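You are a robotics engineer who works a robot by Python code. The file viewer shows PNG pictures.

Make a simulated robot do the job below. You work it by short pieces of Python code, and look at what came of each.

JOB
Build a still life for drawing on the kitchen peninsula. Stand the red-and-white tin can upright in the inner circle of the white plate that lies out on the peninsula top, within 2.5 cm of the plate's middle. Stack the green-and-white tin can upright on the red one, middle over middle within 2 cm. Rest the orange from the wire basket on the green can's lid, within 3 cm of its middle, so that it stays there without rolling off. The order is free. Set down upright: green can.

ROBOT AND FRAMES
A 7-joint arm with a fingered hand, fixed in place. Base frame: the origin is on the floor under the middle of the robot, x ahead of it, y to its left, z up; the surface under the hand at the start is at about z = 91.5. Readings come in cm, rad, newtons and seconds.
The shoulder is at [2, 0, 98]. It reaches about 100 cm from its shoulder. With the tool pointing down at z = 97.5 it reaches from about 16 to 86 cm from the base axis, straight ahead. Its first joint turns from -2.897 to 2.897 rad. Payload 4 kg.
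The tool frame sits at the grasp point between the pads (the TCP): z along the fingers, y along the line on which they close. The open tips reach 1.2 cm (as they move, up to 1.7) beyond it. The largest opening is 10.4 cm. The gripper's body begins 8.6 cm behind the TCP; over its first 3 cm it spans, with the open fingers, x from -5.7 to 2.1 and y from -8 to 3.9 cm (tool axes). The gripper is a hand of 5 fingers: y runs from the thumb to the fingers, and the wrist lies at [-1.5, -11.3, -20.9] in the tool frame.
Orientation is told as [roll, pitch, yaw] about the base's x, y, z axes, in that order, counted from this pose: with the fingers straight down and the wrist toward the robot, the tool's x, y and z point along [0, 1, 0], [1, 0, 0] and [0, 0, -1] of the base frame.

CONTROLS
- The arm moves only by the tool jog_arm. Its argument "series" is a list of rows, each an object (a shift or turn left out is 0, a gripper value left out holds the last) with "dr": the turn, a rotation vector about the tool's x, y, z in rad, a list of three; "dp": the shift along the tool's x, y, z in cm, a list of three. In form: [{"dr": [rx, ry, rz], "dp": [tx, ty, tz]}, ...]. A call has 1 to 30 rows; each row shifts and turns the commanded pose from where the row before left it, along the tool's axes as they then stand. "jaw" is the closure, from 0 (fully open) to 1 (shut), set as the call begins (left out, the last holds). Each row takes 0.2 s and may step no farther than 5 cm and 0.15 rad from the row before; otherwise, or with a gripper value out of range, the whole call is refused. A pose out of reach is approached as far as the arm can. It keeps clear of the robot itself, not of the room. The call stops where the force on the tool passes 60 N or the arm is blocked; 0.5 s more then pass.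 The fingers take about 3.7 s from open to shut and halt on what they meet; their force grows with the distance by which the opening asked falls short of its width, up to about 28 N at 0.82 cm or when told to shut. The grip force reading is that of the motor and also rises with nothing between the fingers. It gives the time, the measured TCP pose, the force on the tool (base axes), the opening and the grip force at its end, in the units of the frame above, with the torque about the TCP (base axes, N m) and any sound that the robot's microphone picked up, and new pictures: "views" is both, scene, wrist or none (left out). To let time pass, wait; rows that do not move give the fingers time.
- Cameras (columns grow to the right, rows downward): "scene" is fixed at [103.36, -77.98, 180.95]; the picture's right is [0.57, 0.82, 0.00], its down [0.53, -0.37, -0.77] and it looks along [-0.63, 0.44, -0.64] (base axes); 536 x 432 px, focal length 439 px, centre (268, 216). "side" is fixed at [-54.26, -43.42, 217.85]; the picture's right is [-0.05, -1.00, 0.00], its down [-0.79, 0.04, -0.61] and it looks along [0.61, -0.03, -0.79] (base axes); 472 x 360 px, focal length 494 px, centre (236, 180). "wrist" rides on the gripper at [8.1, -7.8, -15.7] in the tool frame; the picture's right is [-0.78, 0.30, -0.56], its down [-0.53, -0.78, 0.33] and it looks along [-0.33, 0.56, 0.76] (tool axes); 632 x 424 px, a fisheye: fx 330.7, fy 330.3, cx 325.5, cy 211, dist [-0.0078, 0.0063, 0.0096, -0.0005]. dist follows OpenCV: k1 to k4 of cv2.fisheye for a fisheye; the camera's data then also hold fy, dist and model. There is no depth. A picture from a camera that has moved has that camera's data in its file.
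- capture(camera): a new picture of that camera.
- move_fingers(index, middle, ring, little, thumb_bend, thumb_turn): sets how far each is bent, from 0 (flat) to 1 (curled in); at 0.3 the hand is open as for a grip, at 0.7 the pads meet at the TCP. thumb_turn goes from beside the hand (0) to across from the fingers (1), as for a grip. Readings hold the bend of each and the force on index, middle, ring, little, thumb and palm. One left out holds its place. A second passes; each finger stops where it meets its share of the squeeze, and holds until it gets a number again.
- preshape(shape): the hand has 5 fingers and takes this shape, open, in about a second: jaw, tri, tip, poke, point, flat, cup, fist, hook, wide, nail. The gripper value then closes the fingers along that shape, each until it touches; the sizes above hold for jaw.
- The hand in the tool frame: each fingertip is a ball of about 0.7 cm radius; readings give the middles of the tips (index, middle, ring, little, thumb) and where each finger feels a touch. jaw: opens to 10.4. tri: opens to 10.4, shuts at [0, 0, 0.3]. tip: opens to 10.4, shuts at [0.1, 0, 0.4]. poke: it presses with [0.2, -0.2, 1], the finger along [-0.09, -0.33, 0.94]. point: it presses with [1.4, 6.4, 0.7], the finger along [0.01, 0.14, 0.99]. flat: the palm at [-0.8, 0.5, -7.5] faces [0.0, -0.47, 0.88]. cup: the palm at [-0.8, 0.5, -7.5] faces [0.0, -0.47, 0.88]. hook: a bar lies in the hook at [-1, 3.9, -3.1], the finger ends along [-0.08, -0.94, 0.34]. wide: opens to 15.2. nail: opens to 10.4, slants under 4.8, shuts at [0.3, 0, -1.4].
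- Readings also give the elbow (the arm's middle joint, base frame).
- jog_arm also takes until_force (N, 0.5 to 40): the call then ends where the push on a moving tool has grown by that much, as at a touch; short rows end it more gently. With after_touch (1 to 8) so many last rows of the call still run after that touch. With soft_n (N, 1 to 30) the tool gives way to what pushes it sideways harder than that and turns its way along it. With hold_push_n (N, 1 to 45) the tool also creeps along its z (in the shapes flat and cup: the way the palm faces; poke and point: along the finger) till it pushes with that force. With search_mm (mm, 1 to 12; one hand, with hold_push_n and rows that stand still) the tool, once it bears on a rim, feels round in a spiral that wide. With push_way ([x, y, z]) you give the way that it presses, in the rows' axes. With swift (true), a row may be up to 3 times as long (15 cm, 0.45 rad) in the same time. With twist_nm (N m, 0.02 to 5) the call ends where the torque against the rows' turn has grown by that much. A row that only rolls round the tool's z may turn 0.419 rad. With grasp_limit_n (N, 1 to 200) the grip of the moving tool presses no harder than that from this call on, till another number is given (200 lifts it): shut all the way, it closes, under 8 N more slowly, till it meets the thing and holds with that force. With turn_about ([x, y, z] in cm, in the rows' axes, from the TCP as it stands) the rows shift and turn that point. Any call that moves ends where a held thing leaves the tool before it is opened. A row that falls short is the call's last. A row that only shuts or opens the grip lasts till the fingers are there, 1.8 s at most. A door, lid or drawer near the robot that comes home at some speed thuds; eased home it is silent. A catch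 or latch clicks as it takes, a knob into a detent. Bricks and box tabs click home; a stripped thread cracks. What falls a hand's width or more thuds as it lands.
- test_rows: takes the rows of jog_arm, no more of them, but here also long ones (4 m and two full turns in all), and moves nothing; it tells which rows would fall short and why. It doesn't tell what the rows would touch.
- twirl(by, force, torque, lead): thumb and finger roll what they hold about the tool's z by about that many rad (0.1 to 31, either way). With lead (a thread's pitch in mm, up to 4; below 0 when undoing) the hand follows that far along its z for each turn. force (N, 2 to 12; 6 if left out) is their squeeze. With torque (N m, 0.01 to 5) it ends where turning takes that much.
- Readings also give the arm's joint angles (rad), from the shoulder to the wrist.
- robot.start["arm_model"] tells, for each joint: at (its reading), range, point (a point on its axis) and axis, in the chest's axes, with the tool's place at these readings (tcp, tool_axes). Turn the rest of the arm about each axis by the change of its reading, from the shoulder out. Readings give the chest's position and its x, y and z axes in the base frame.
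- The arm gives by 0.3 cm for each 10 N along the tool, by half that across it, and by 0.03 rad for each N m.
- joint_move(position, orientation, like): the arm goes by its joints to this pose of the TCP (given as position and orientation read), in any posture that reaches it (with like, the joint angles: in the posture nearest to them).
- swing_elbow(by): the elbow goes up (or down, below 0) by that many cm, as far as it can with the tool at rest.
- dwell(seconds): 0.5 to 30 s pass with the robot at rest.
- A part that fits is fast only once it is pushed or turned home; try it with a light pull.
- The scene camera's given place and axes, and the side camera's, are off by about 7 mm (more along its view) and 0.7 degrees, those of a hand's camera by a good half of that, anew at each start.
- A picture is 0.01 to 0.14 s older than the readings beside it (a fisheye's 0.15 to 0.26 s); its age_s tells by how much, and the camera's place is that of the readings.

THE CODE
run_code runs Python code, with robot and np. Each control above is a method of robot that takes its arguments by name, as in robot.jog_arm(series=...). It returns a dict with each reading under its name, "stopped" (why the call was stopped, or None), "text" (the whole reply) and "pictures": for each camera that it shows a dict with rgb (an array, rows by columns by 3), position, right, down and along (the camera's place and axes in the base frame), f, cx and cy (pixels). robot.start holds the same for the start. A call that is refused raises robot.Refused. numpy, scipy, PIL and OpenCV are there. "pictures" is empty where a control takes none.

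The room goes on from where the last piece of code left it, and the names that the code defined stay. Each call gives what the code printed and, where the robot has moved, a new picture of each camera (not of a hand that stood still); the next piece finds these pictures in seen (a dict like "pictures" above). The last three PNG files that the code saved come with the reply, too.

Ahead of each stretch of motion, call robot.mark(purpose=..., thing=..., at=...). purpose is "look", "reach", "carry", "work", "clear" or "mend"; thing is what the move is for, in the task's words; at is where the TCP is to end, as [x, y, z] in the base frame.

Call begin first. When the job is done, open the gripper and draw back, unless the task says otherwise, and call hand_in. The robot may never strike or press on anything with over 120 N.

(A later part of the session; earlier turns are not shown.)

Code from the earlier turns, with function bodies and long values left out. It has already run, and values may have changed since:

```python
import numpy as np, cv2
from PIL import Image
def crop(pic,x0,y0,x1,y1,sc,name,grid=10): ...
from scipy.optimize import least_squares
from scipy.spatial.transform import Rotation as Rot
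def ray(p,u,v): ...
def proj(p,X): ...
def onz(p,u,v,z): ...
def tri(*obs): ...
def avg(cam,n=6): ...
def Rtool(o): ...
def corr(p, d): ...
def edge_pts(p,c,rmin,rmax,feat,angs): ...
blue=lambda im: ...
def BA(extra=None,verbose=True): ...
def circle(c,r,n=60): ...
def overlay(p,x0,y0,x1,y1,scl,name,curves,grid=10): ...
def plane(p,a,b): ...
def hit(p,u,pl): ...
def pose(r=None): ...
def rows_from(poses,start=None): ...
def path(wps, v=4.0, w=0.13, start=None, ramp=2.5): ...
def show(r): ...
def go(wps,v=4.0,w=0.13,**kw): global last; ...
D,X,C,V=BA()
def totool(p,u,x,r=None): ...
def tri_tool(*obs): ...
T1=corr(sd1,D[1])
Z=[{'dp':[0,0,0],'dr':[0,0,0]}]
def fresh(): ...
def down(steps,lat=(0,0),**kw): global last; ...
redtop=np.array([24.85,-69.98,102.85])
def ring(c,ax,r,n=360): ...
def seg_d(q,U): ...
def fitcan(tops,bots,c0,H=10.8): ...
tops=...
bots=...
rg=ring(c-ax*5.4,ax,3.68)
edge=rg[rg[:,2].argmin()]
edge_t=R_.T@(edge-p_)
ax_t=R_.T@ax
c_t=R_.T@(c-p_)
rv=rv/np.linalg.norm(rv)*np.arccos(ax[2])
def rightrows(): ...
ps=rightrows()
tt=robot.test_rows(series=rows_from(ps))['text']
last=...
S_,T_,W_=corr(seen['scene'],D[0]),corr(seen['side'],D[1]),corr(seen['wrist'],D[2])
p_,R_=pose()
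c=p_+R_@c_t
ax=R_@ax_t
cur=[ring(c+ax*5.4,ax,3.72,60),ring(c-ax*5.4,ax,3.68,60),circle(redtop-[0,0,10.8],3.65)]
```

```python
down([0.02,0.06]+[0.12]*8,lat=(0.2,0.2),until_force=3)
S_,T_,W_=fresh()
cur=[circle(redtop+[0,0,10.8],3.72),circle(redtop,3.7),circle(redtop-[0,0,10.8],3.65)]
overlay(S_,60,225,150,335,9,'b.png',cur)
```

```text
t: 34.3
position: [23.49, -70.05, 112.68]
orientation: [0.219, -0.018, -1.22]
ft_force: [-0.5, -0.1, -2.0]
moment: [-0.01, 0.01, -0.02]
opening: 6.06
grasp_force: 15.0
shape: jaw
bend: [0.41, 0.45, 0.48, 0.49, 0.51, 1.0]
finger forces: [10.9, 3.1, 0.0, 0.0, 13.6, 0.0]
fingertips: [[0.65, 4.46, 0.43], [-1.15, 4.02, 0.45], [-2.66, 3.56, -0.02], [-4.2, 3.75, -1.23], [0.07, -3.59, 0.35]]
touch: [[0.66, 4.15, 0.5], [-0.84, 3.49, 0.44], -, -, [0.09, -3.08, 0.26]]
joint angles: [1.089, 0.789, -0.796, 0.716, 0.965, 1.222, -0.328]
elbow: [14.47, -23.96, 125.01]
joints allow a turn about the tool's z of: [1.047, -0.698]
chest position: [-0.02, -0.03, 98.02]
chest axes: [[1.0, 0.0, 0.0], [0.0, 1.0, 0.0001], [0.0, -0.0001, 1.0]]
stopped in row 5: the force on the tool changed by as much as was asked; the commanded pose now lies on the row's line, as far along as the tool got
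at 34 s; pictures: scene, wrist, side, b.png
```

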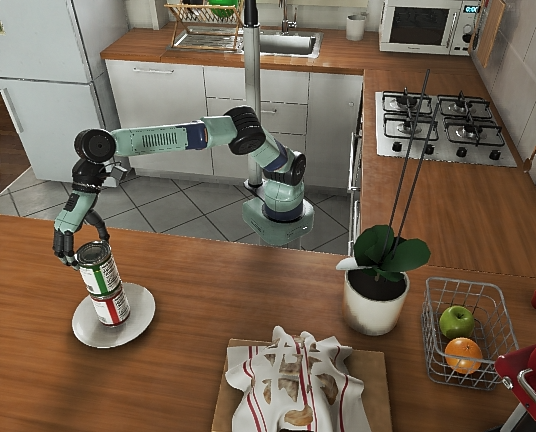

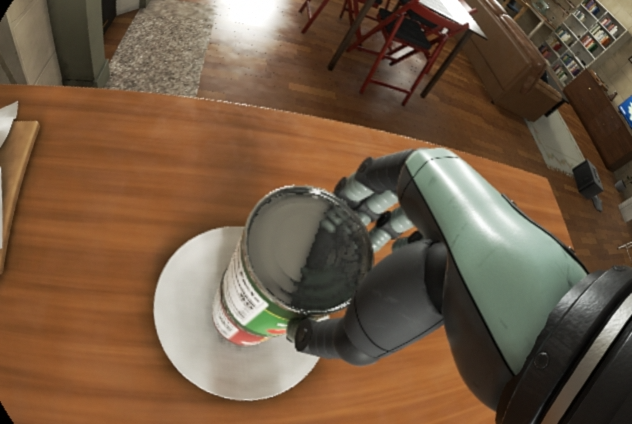

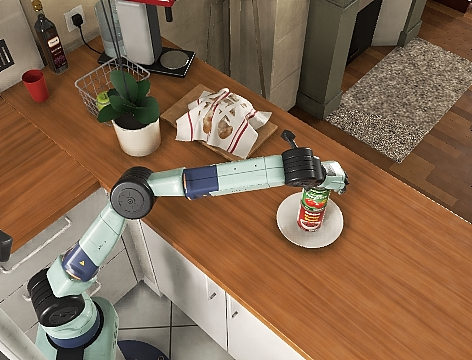

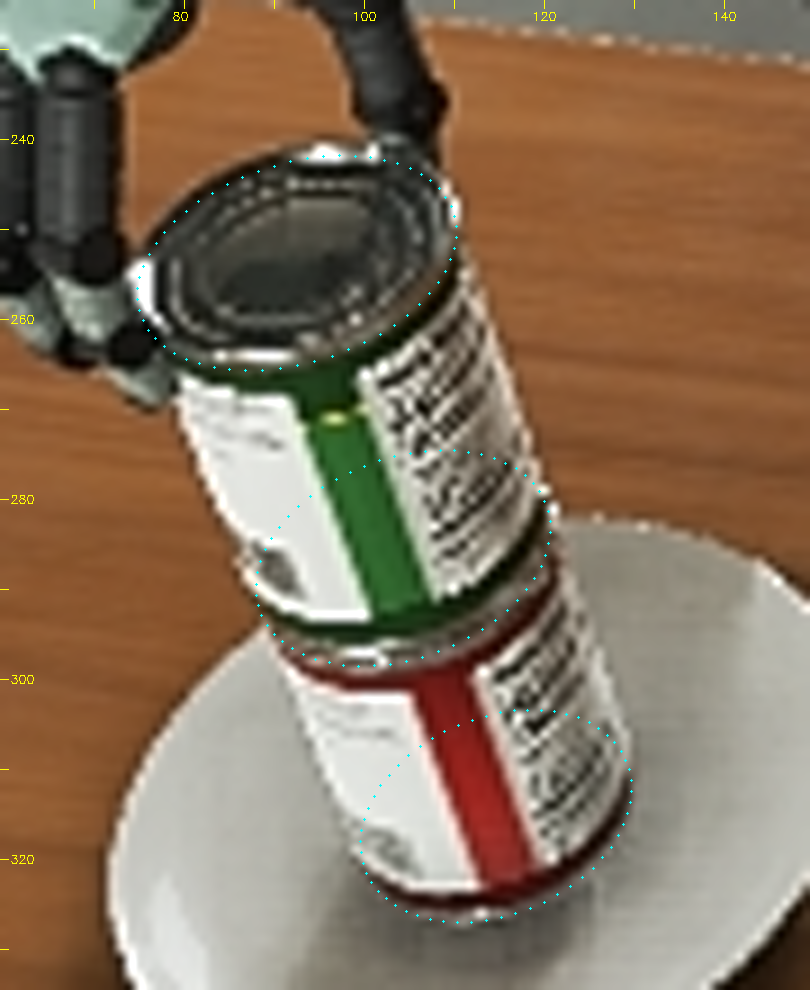

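```python
set_green=last
p_,R_=pose()
robot.mark(purpose='clear',thing='green-and-white tin can',at=(p_+[0,0,6]).tolist())
last=robot.jog_arm(series=Z,jaw=0.0); print(last['opening'],last['ft_force'],last['finger forces'])
go([(p_+[-0.3,0,6],R_)],v=2.5)
S_,T_,W_=fresh()
cur=[circle(redtop+[0,0,11.0],3.72),circle(redtop,3.7),circle(redtop-[0,0,10.8],3.65)]
overlay(S_,60,225,150,335,9,'b.png',cur); overlay(W_,140,190,400,410,4,'a.png',cur)
```

```text
10.08 [-0.5, -0.7, 0.1] [0.0, 0.1, 0.0, 0.0, 0.1, 0.0]
5 rows
t: 37.1
position: [23.21, -70.08, 118.63]
orientation: [0.219, -0.018, -1.22]
ft_force: [-0.7, 0.3, -0.9]
moment: [0.01, 0.01, -0.01]
opening: 10.08
grasp_force: 0.2
shape: jaw
bend: [0.31, 0.3, 0.3, 0.3, 0.3, 0.97]
finger forces: [0.1, 0.0, 0.0, 0.1, 0.0, 0.0]
fingertips: [[0.68, 5.96, 0.33], [-1.13, 5.89, 0.37], [-2.84, 5.91, 0.01], [-4.35, 5.62, -1.92], [0.02, -5.89, 0.23]]
joint angles: [1.206, 0.834, -0.775, 0.424, 0.963, 1.382, -0.192]
elbow: [12.2, -26.22, 123.29]
joints allow a turn about the tool's z of: [0.698, -0.349]
chest position: [-0.02, -0.02, 98.02]
chest axes: [[1.0, 0.0, 0.0], [0.0, 1.0, 0.0], [0.0, 0.0, 1.0]]
at 37 s; pictures: scene, wrist, side, b.png, a.png
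```

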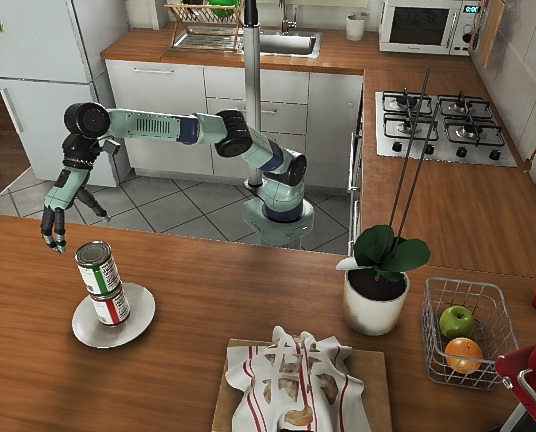

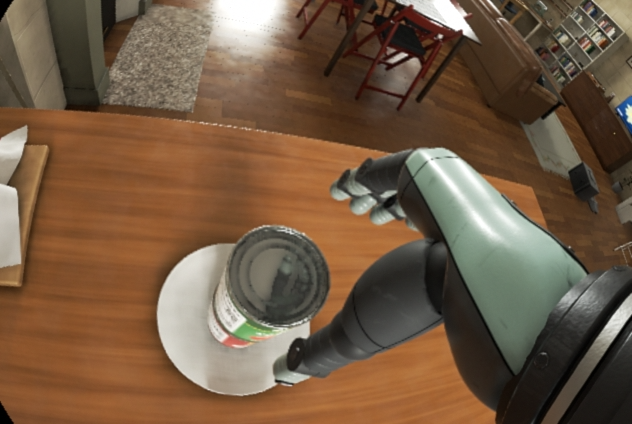

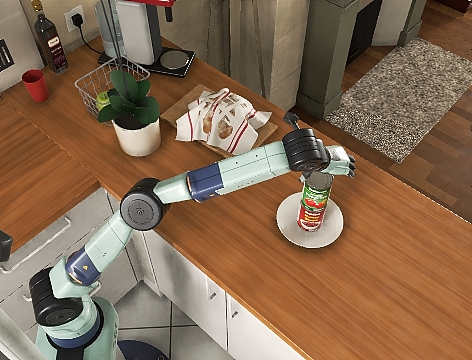

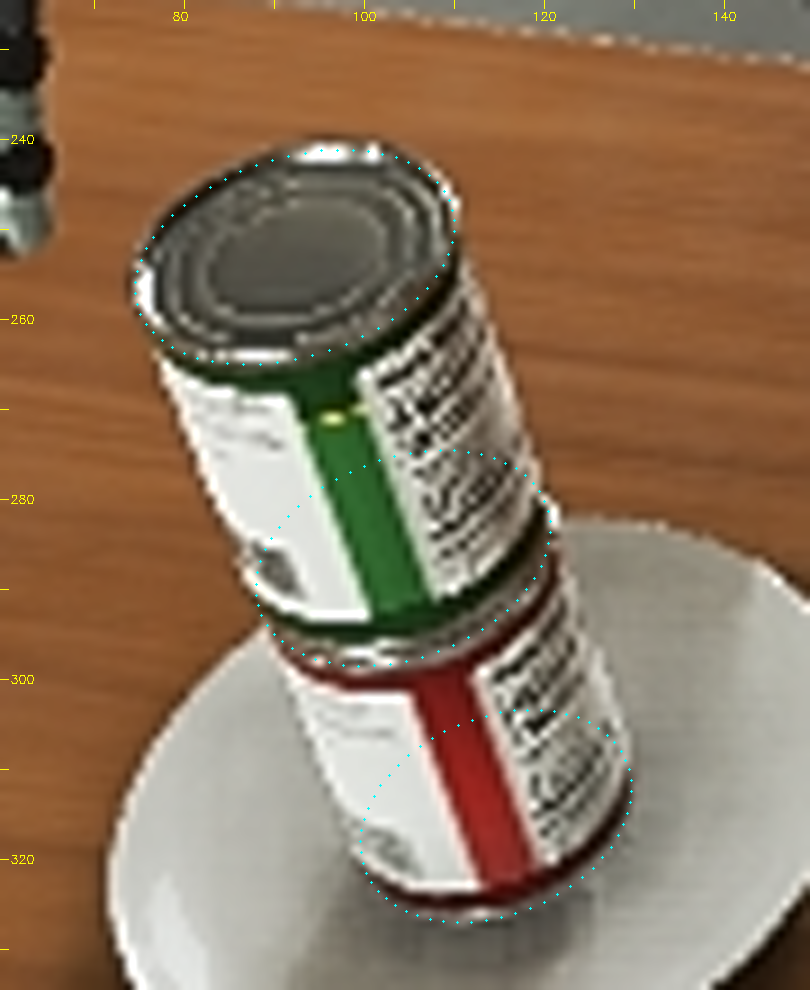

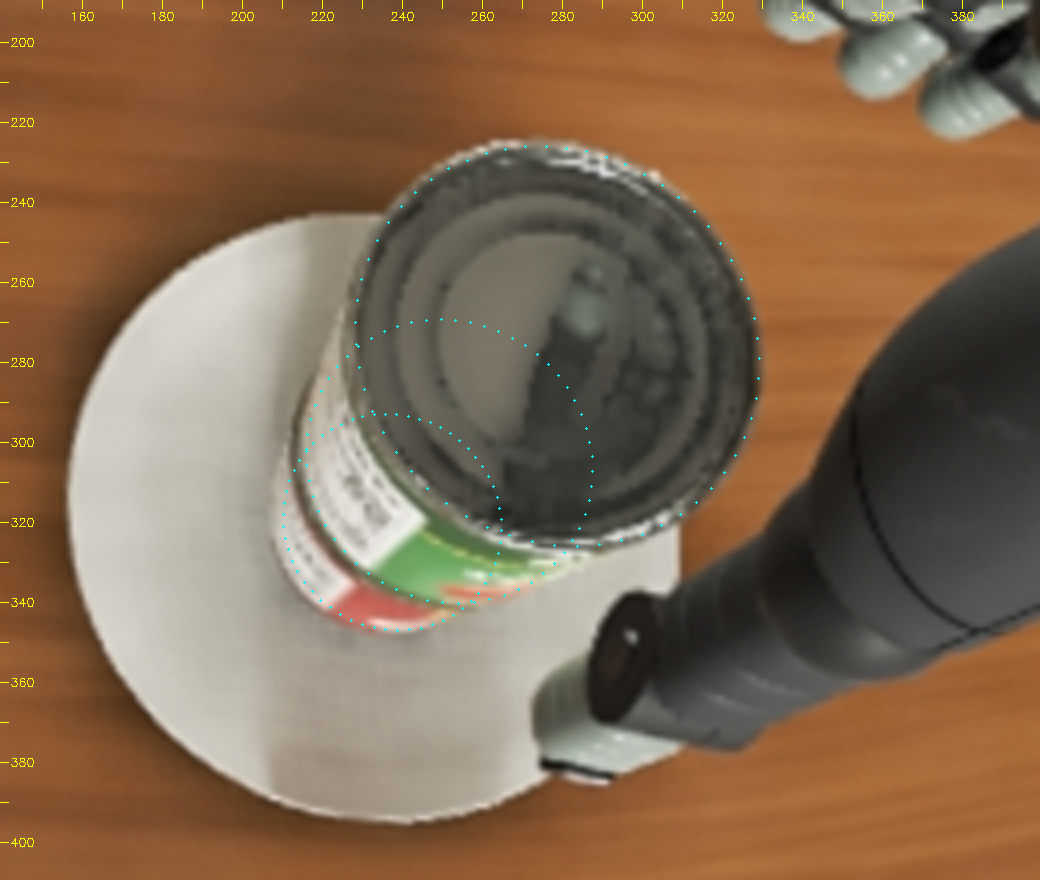

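```python
greentop=np.array([24.87,-69.97,113.85])
S,T,W=V['sc'],V['sd'],V['w0']
for n,o in dict(A=[(S,430,252),(T,112,71),(W,283,3)],B=[(S,336,268),(T,146,123),(W,289,147)],B2=[(T,158,108),(W,319,110)],C=[(S,395,281),(T,148.5,81),(W,330,71)],Dl=[(S,369,228),(T,97,119),(W,185,68)],E=[(S,383,224.5),(T,111,95.5),(W,245,38)],F=[(S,398,237),(T,108,90),(W,244,28)]).items():
    print(n,tri(*o))
for nm,pl in (('L',plane(T,(101.5,0),(118,58))),('R',plane(T,(108,0),(124.5,85)))):
    print(nm,[hit(S,u,pl) for u in [(428,69),(381,260),(437,102),(392,258)]])
print('rim',tri((S,498,288),(T,75,83)), tri((S,439,352),(T,149,73)))
print([onz(S,*u,103.2).round(1)[:2] for u in [(427,282),(431,277.5),(492,284),(500,291),(517,348),(494,362),(445,355),(435,345)]],onz(T,120,55.5,103.2))
print('floor',[onz(S,*u,91.8).round(1)[:2] for u in [(421,315),(428,375),(437,383),(490,389),(480,325),(474,318)]])
o,d=ray(S,463,355.3)
for z in (95.2,95.6,96):
    c=onz(S,463,355.3,z); print(c.round(2),np.linalg.norm(c-o)*np.sin(0.0347))
print('apple',onz(S,456.5,322,95.2),X['stem'])
am=robot.start['arm_model']
AX=np.array(am['axis']);PT=np.array(am['point'])+[0,0,98];Q0=np.array(am['at']);LIM=np.array(am['range'])
TCP0=np.array(am['tcp'])+[0,0,98];RT0=np.array(am['tool_axes']).T
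def fk(q):
    R=np.eye(3);t=np.zeros(3);pts_=[];axs=[]
    for i in range(7):
        pts_.append(R@PT[i]+t);axs.append(R@AX[i])
        Ri=Rot.from_rotvec(AX[i]/np.linalg.norm(AX[i])*(q[i]-Q0[i])).as_matrix()
        t=t+R@(PT[i]-Ri@PT[i]);R=R@Ri
    return R@TCP0+t,R@RT0,np.array(pts_),np.array(axs)
f=fk(last['joint angles']); print(f[0],last['position'],f[2].round(1),f[3].round(2))
print('j7 in tool',f[1].T@(f[2][6]-f[0]),f[1].T@f[3][6],f[1].T@(f[2][5]-f[0]))
overlay(T_,0,100,360,330,3,'a.png',[np.linspace(f[2][i],f[2][i+1],20) for i in range(6)],grid=20)
overlay(S_,30,80,330,260,4,'b.png',[np.linspace(f[2][i],f[2][i+1],20) for i in range(6)],grid=10)
```

```text
A (array([ 68.46, -11.31, 115.93]), [0.08, 0.09, 0.16])
B (array([ 54.17, -23.29, 106.91]), [0.9, 1.83, 1.18])
B2 (array([ 58.81, -25.01, 110.25]), [1.3, 1.3])
C (array([ 67.76, -22.16, 112.35]), [1.24, 0.38, 0.99])
Dl (array([ 51.47,  -8.68, 110.85]), [2.29, 1.34, 0.95])
E (array([ 56.49, -12.21, 116.08]), [0.67, 0.36, 0.59])
F (array([ 60.33, -10.73, 114.47]), [0.91, 0.64, 0.68])
L [array([ 60.1, -15.1, 153.7]), array([ 60.6, -16.6, 110.1]), array([ 62.9, -14.5, 148.8]), array([ 62.8, -16. , 112.1])]
R [array([ 61.4, -17. , 154.5]), array([ 60.1, -15.9, 109.2]), array([ 64.1, -16.3, 149.7]), array([ 62.5, -15.5, 111.6])]
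rim (array([ 78.51,   4.97, 102.89]), [0.12, 0.12]) (array([ 81.73, -20.46, 103.33]), [0.01, 0.01])
[array([67.9, -7.2]), array([67.5, -5.3]), array([77.1,  4.8]), array([79.4,  4.4]), array([90.3, -6.5]), array([ 89.5, -13.3]), array([ 82.8, -19.9]), array([ 80.2, -19.7])] [ 92.04835607  -9.43550826 103.2       ]
floor [array([69.1, -7. ]), array([ 80.9, -18.8]), array([ 83.3, -18.7]), array([ 90.8, -10.4]), array([79.4,  2.5]), array([77.3,  3.1])]
[ 83.08 -10.8   95.2 ] 3.860570217611726
[ 83.17 -11.11  95.6 ] 3.842674583239224
[ 83.27 -11.42  96.  ] 3.824778948866721
apple [76.60055078 -4.38024322 95.2       ] [76.70169754 -4.20786185 97.20243084]
[ 23.29001532 -70.07815755 118.63012409] [23.21, -70.08, 118.63] [[  2.    0.   79. ]
 [  2.    0.   98. ]
 [  5.   -7.9 105.7]
 [ 12.  -26.3 123.5]
 [ 12.5 -37.5 128.3]
 [ 13.6 -61.2 138.5]
 [ 16.3 -64.8 133.2]] [[ 0.    0.   -1.  ]
 [ 0.93  0.36  0.  ]
 [ 0.26 -0.69  0.67]
 [ 0.84 -0.18 -0.52]
 [ 0.04 -0.92  0.39]
 [ 0.93  0.18  0.33]
 [ 0.37 -0.52 -0.77]]
j7 in tool [ -1.501424  -7.128904 -15.335728] [2.0260000e-05 6.0177942e-01 7.9863922e-01] [ -1.50314082 -11.3419135  -20.92346156]
at 37 s; pictures: a.png, b.png
```

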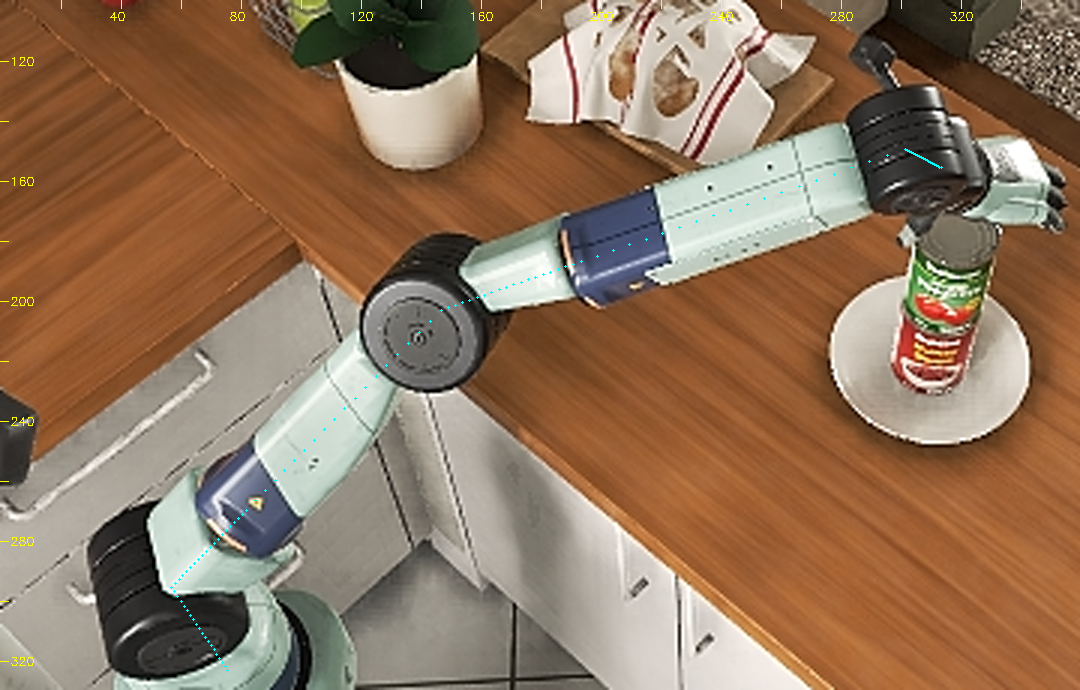

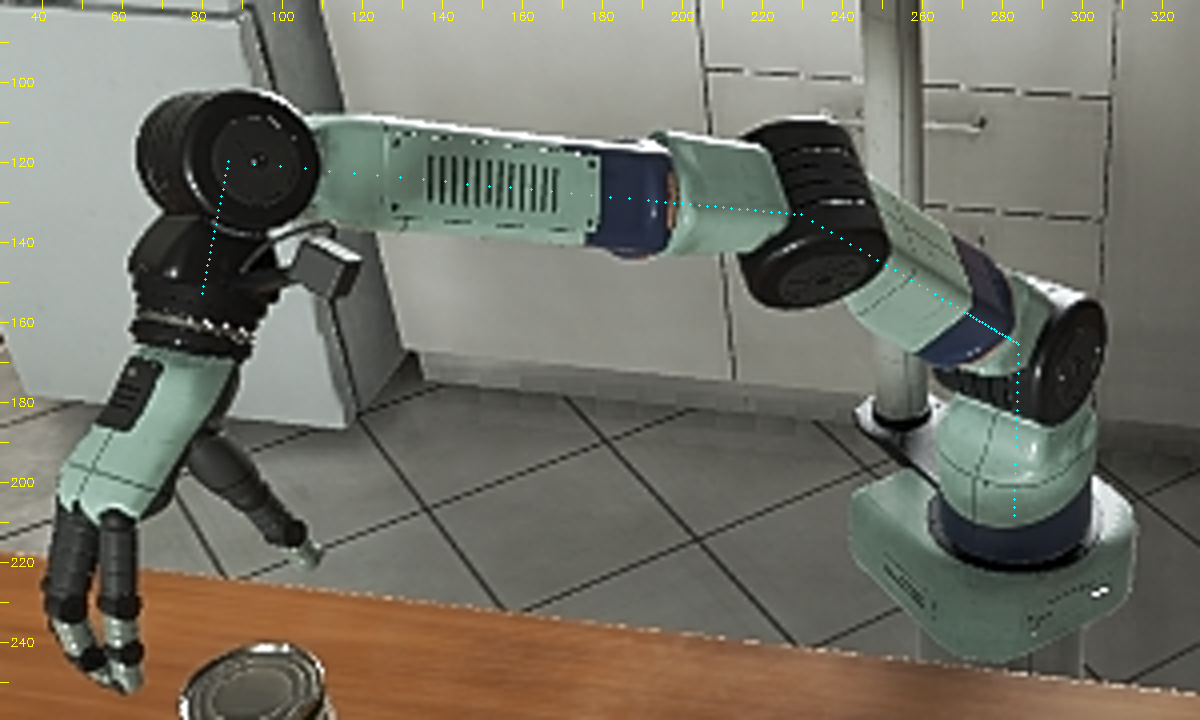

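```python
S5,T5,W5=S_,T_,W_; r5=last
def chain(ps,step=0.8):
    out=[]
    for a,b in zip(ps[:-1],ps[1:]):
        a=np.array(a,float);b=np.array(b,float);n=max(2,int(np.linalg.norm(a[:3]-b[:3])/step)+1);out+=list(np.linspace(a,b,n))
    return out
def handmodel(cl=0.0):
    # cl: cm by which each side is closed
    H=[];L=[]
    def add(n,l): H.extend(l);L.extend([n]*len(l))
    add('index',chain([(1.1,3.9,-7.2,1.15),(1.0,5.8-.5*cl,-3.3,1.0),(0.8,6.2-.8*cl,-1.1,.85),(.65,5.85-cl,.35,.7)]))
    add('middle',chain([(-1.0,4.3,-7.2,1.15),(-1.05,6.3-.5*cl,-3.3,1.0),(-1.1,6.5-.8*cl,-1.1,.85),(-1.15,5.9-cl,.4,.7)]))
    add('ring',chain([(-3.0,3.9,-7.4,1.15),(-2.9,5.9-.5*cl,-3.6,1.0),(-2.85,6.3-.8*cl,-1.4,.85),(-2.83,5.9-cl,0,.7)]))
    add('little',chain([(-4.7,3.1,-7.8,1.1),(-4.5,5.1-.5*cl,-5.0,.95),(-4.4,5.7-.8*cl,-3.3,.8),(-4.3,5.65-cl,-1.9,.7)]))
    add('thumb',chain([(0.3,-2.4,-9.6,1.7),(0.3,-3.05+.1*cl,-8.0,1.7),(0.2,-4.2+.4*cl,-5,1.2),(0.1,-5.5+.75*cl,-1.8,.95),(0,-5.9+cl,.22,.75)]))
    for x0_,x1_ in ((0,0.8),(-1.5,-1.7),(-3,-4.2)):
        add('palm',chain([(x0_,-3.6,-11.0,1.9),((x0_+x1_*2)/3,0,-9.4,1.7),(x1_,3,-7.9,1.5)],1.2))
    a=np.array([0,.6018,.7986]);w=np.array([-1.5,-11.34,-20.92]);b=np.array([0,.7986,-.6018])
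    for s_,r_ in ((11,3.2),(9,3.4),(7,4.2),(5,4.2)):
        add('flange',[np.r_[w+a*s_+(r_-1)*(np.cos(t)*b+np.sin(t)*np.array([1,0,0])),1] for t in np.arange(12)*np.pi/6])
    cam=np.array([8.1,-7.8,-15.7]);al=np.array([-.33,.56,.76])
    add('cam',[np.r_[cam-1.2*al,2.2]]+chain([np.r_[cam-1.2*al,.6],(1.5,-6.5,-14.5,.6)]))
    return np.array(H),np.array(L)
def armmodel(P_,A_):
    H=[];L=[]
    def add(n,l): H.extend(l);L.extend([n]*len(l))
    add('upper',list(np.linspace(np.r_[P_[1],5],np.r_[P_[3],5],12)))
    add('elbow',[np.r_[P_[3]+k*A_[3],5.4] for k in(-2.5,0,2.5)])
    add('fore',list(np.linspace(np.r_[P_[3],4.4],np.r_[P_[5],4.2],24)))
    add('wrist',[np.r_[P_[5]+k*A_[5],4.5] for k in(-2.2,0,2.2)])
    return np.array(H),np.array(L)
def drawsph(p,x0,y0,x1,y1,scl,name,sets,cols=[(0,255,255),(255,0,255),(255,255,0)]):
    crop(p,x0,y0,x1,y1,scl,name,0); im=np.array(Image.open(name))
    for H,col in zip(sets,cols):
        q=(proj(p,H[:,:3])-[x0,y0]+0.5)*scl; dep=np.linalg.norm(H[:,:3]-p['position'],axis=1) if p.get('model') else (H[:,:3]-p['position'])@p['along']
        m=np.zeros(im.shape[:2],np.uint8)
        for u,r in zip(q,H[:,3]/dep*p['f']*scl): cv2.circle(m,(int(u[0]),int(u[1])),max(1,int(r)),255,-1)
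        cs,_=cv2.findContours(m,cv2.RETR_LIST,cv2.CHAIN_APPROX_NONE); cv2.drawContours(im,cs,-1,col,1)
    Image.fromarray(im).save(name)
def place(H,p,R): return np.c_[H[:,:3]@R.T+p,H[:,3]]
H0,HL=handmodel(); p_,R_=pose(); f=fk(last['joint angles'])
drawsph(S5,30,90,150,260,7,'a.png',[place(H0,p_,R_),armmodel(f[2],f[3])[0]])
drawsph(T5,200,100,365,210,7,'b.png',[place(H0,p_,R_),armmodel(f[2],f[3])[0]])
p_,R_=pose(robot.start); f=fk(robot.start['joint angles'])
drawsph(S,210,25,330,200,6,'c.png',[place(H0,p_,R_),armmodel(f[2],f[3])[0][-3:]])
```

```text
at 37 s; pictures: a.png, b.png, c.png
```

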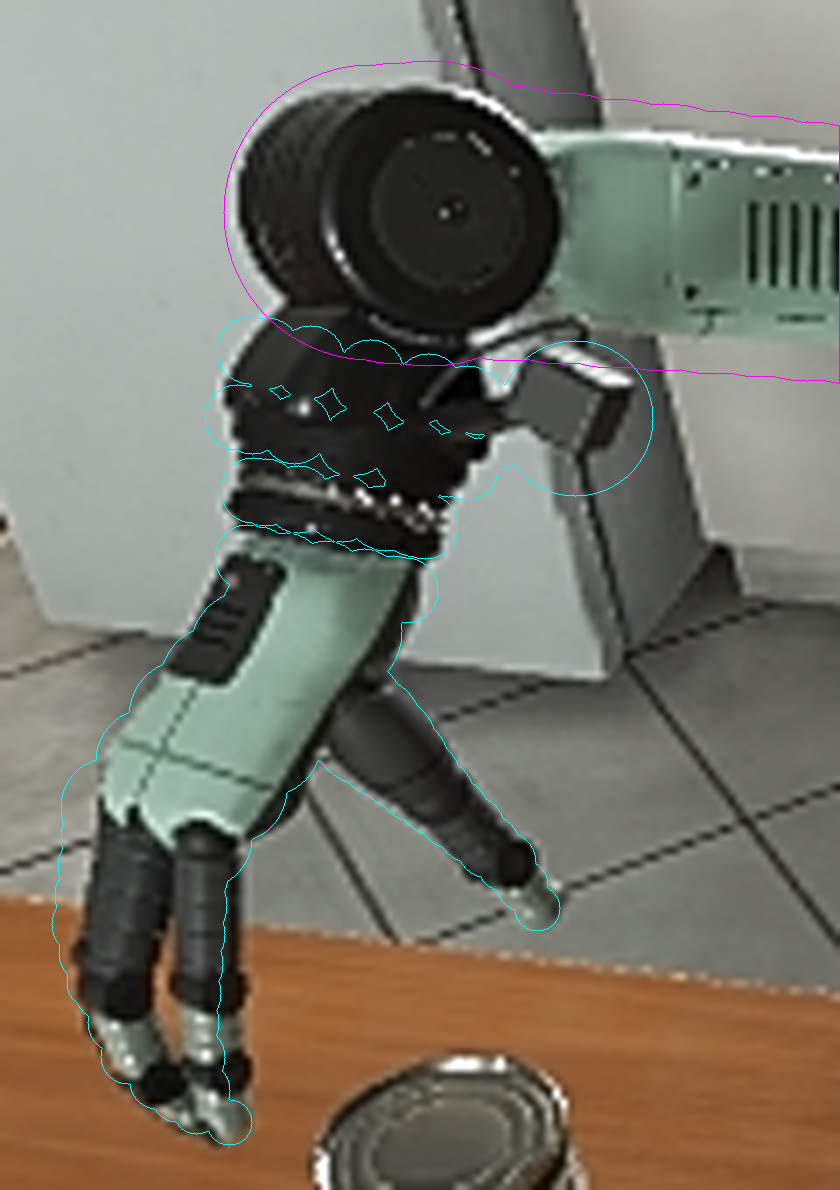

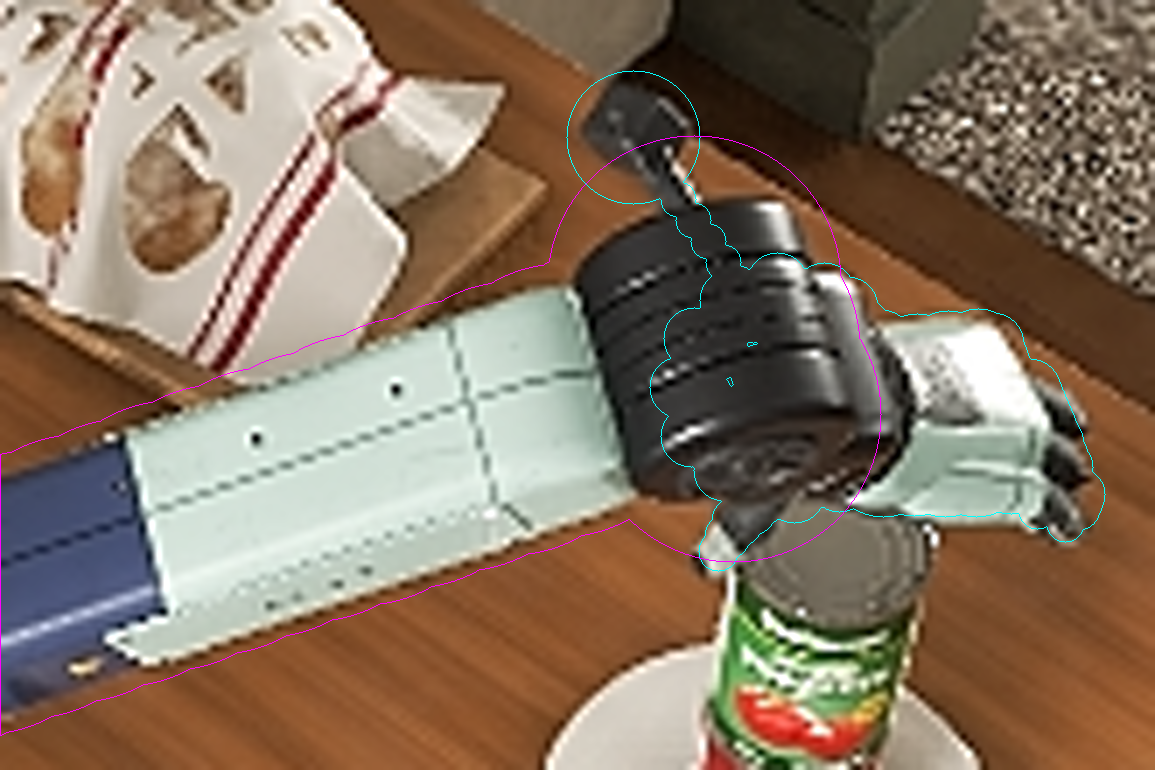

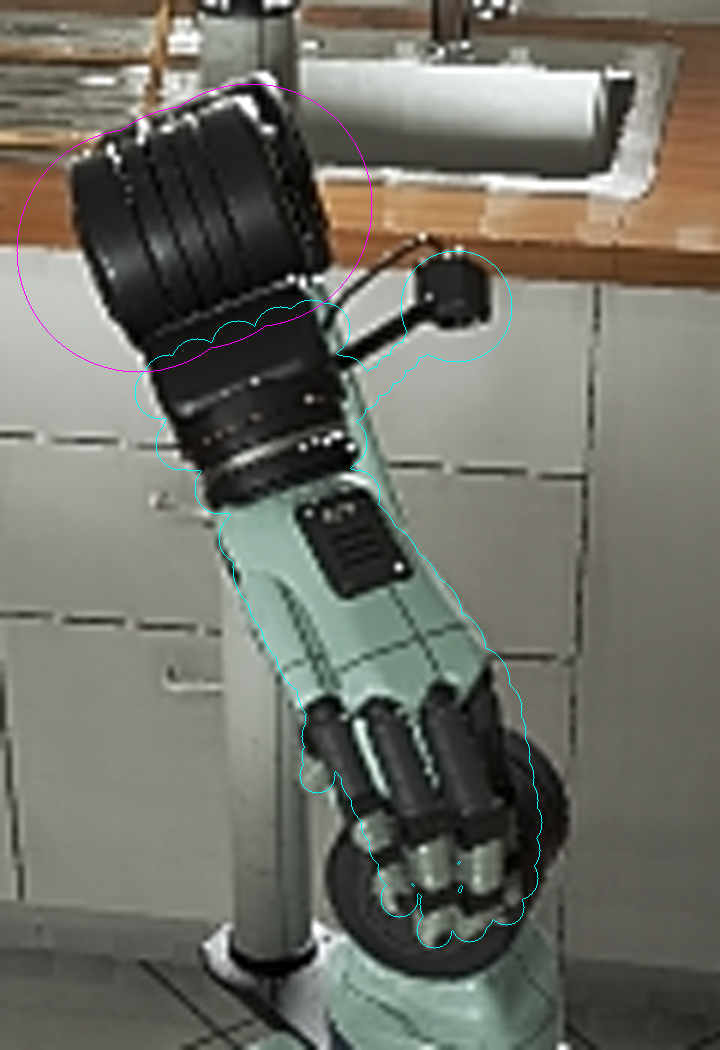

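```python
def rrect(cx,cy,z,a,b,th,r=1.6,n=200):
    out=[]
    for k,(sx,sy) in enumerate([(1,1),(-1,1),(-1,-1),(1,-1)]):
        for t in np.linspace(k*np.pi/2,(k+1)*np.pi/2,8): out.append((sx*(a-r)+r*np.cos(t),sy*(b-r)+r*np.sin(t)))
    out=np.array(out+[out[0]]); s_=np.r_[0,np.cumsum(np.linalg.norm(np.diff(out,axis=0),axis=1))]; ss=np.linspace(0,s_[-1],n)
    o=np.c_[np.interp(ss,s_,out[:,0]),np.interp(ss,s_,out[:,1])]@np.array([[np.cos(th),np.sin(th)],[-np.sin(th),np.cos(th)]])
    return np.c_[o+[cx,cy],np.full(n,z)]
rimobs=[(S,[(426.5,282),(432,277.3),(450,279.3),(470,281.6),(490,284),(499,289.5),(506,312),(516,346),(490,361),(470,358),(447,355),(436,348),(432,324),(428.5,297)]),
(T,[(75,83),(82,77.5),(95,70),(110,60.7),(122,56),(135,63.3),(146,70),(148.7,73.5),(142,79),(80,89),(90,97),(102,103.3)]),(W,[(204,4),(208,22),(212,39),(218,47),(230,49)])]
def rres(x): return np.concatenate([seg_d(proj(p,rrect(*x)),U) for p,U in rimobs])
o=least_squares(rres,[79.8,-7.8,103.2,10.7,8.2,-0.82,1.6],loss='soft_l1'); RIM=o.x; print(RIM.round(2),np.abs(o.fun).max())
flobs=[(S,[(421,318),(424,348),(427.5,373),(436,382),(460,385.5),(485,389),(494,385)]),(T,[(87,108),(95,116),(108,125)])]
def fres(x): return np.concatenate([seg_d(proj(p,rrect(RIM[0],RIM[1],91.75,x[0],x[1],RIM[5],RIM[6])),U) for p,U in flobs])
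o=least_squares(fres,[10,7.5]); FL=o.x; print(FL,o.fun.round(1))
def mkbasket():
    return np.vstack([rrect(RIM[0],RIM[1],91.75+k*(RIM[2]-91.75),FL[0]+k*(RIM[3]-FL[0]),FL[1]+k*(RIM[4]-FL[1]),RIM[5],RIM[6]) for k in np.linspace(0,1,30)])
basket=mkbasket()
base=np.array([60.5,-17,108.5])
def leaf(tip,w,arch=1.5):
    tip=np.array(tip);d=tip-base;s_=np.cross(d,[0,0,1]);s_/=np.linalg.norm(s_);out=[]
    for t in np.linspace(0,1,16):
        ww=w*np.sqrt(max(0,1-((t-0.58)/(0.43 if t>0.58 else 0.6))**2))
        for k in np.linspace(-1,1,7): out.append(base+d*t+s_*ww*k+[0,0,arch*4*t*(1-t)+0.3*ww*abs(k)])
    return np.array(out)
leaves=np.vstack([leaf((68.5,-11.3,116),3.5,0.5),leaf((54.5,-24.5,108.5),4,0.3),leaf((68,-22.3,112),3,.3),leaf((51,-8.7,112),3,1),leaf((56.3,-12,116.3),3,.5),leaf((61,-9.5,114),2.5,.5)])
stakes=np.vstack([np.linspace((60.2,-16,105),(60.1,-15.1,155),60),np.linspace((62.5,-15.5,105),(62.9,-14.5,150),60),np.linspace((60.2,-16,105),(61.4,-17,155),60),np.linspace((62.5,-15.5,105),(64.1,-16.3,150),60)])
pot=np.vstack([circle((60.8,-17.2,z),5.9+(z-91.5)*0.1) for z in np.linspace(91.5,105,10)])
apple=np.array([76.6,-4.35,95.2]); orange=np.array([83.17,-11.1,95.6])
cur=[basket[:200],basket[-200:],leaves,stakes,pot[:60],pot[-60:]]
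overlay(S,330,200,536,400,5,'a.png',cur);overlay(T1,60,30,200,170,7,'b.png',cur);overlay(W,160,0,400,190,5,'c.png',cur)
```

```text
[ 79.76  -7.65 103.08  10.7    8.19  -0.79   1.95] 0.8151035316879045
[9.93973216 7.11488332] [ 0.2  0.6  0.   0.6  0.2 -0.1 -0.5 -0.8 -0.   0. ]
at 37 s; pictures: a.png, b.png, c.png
```

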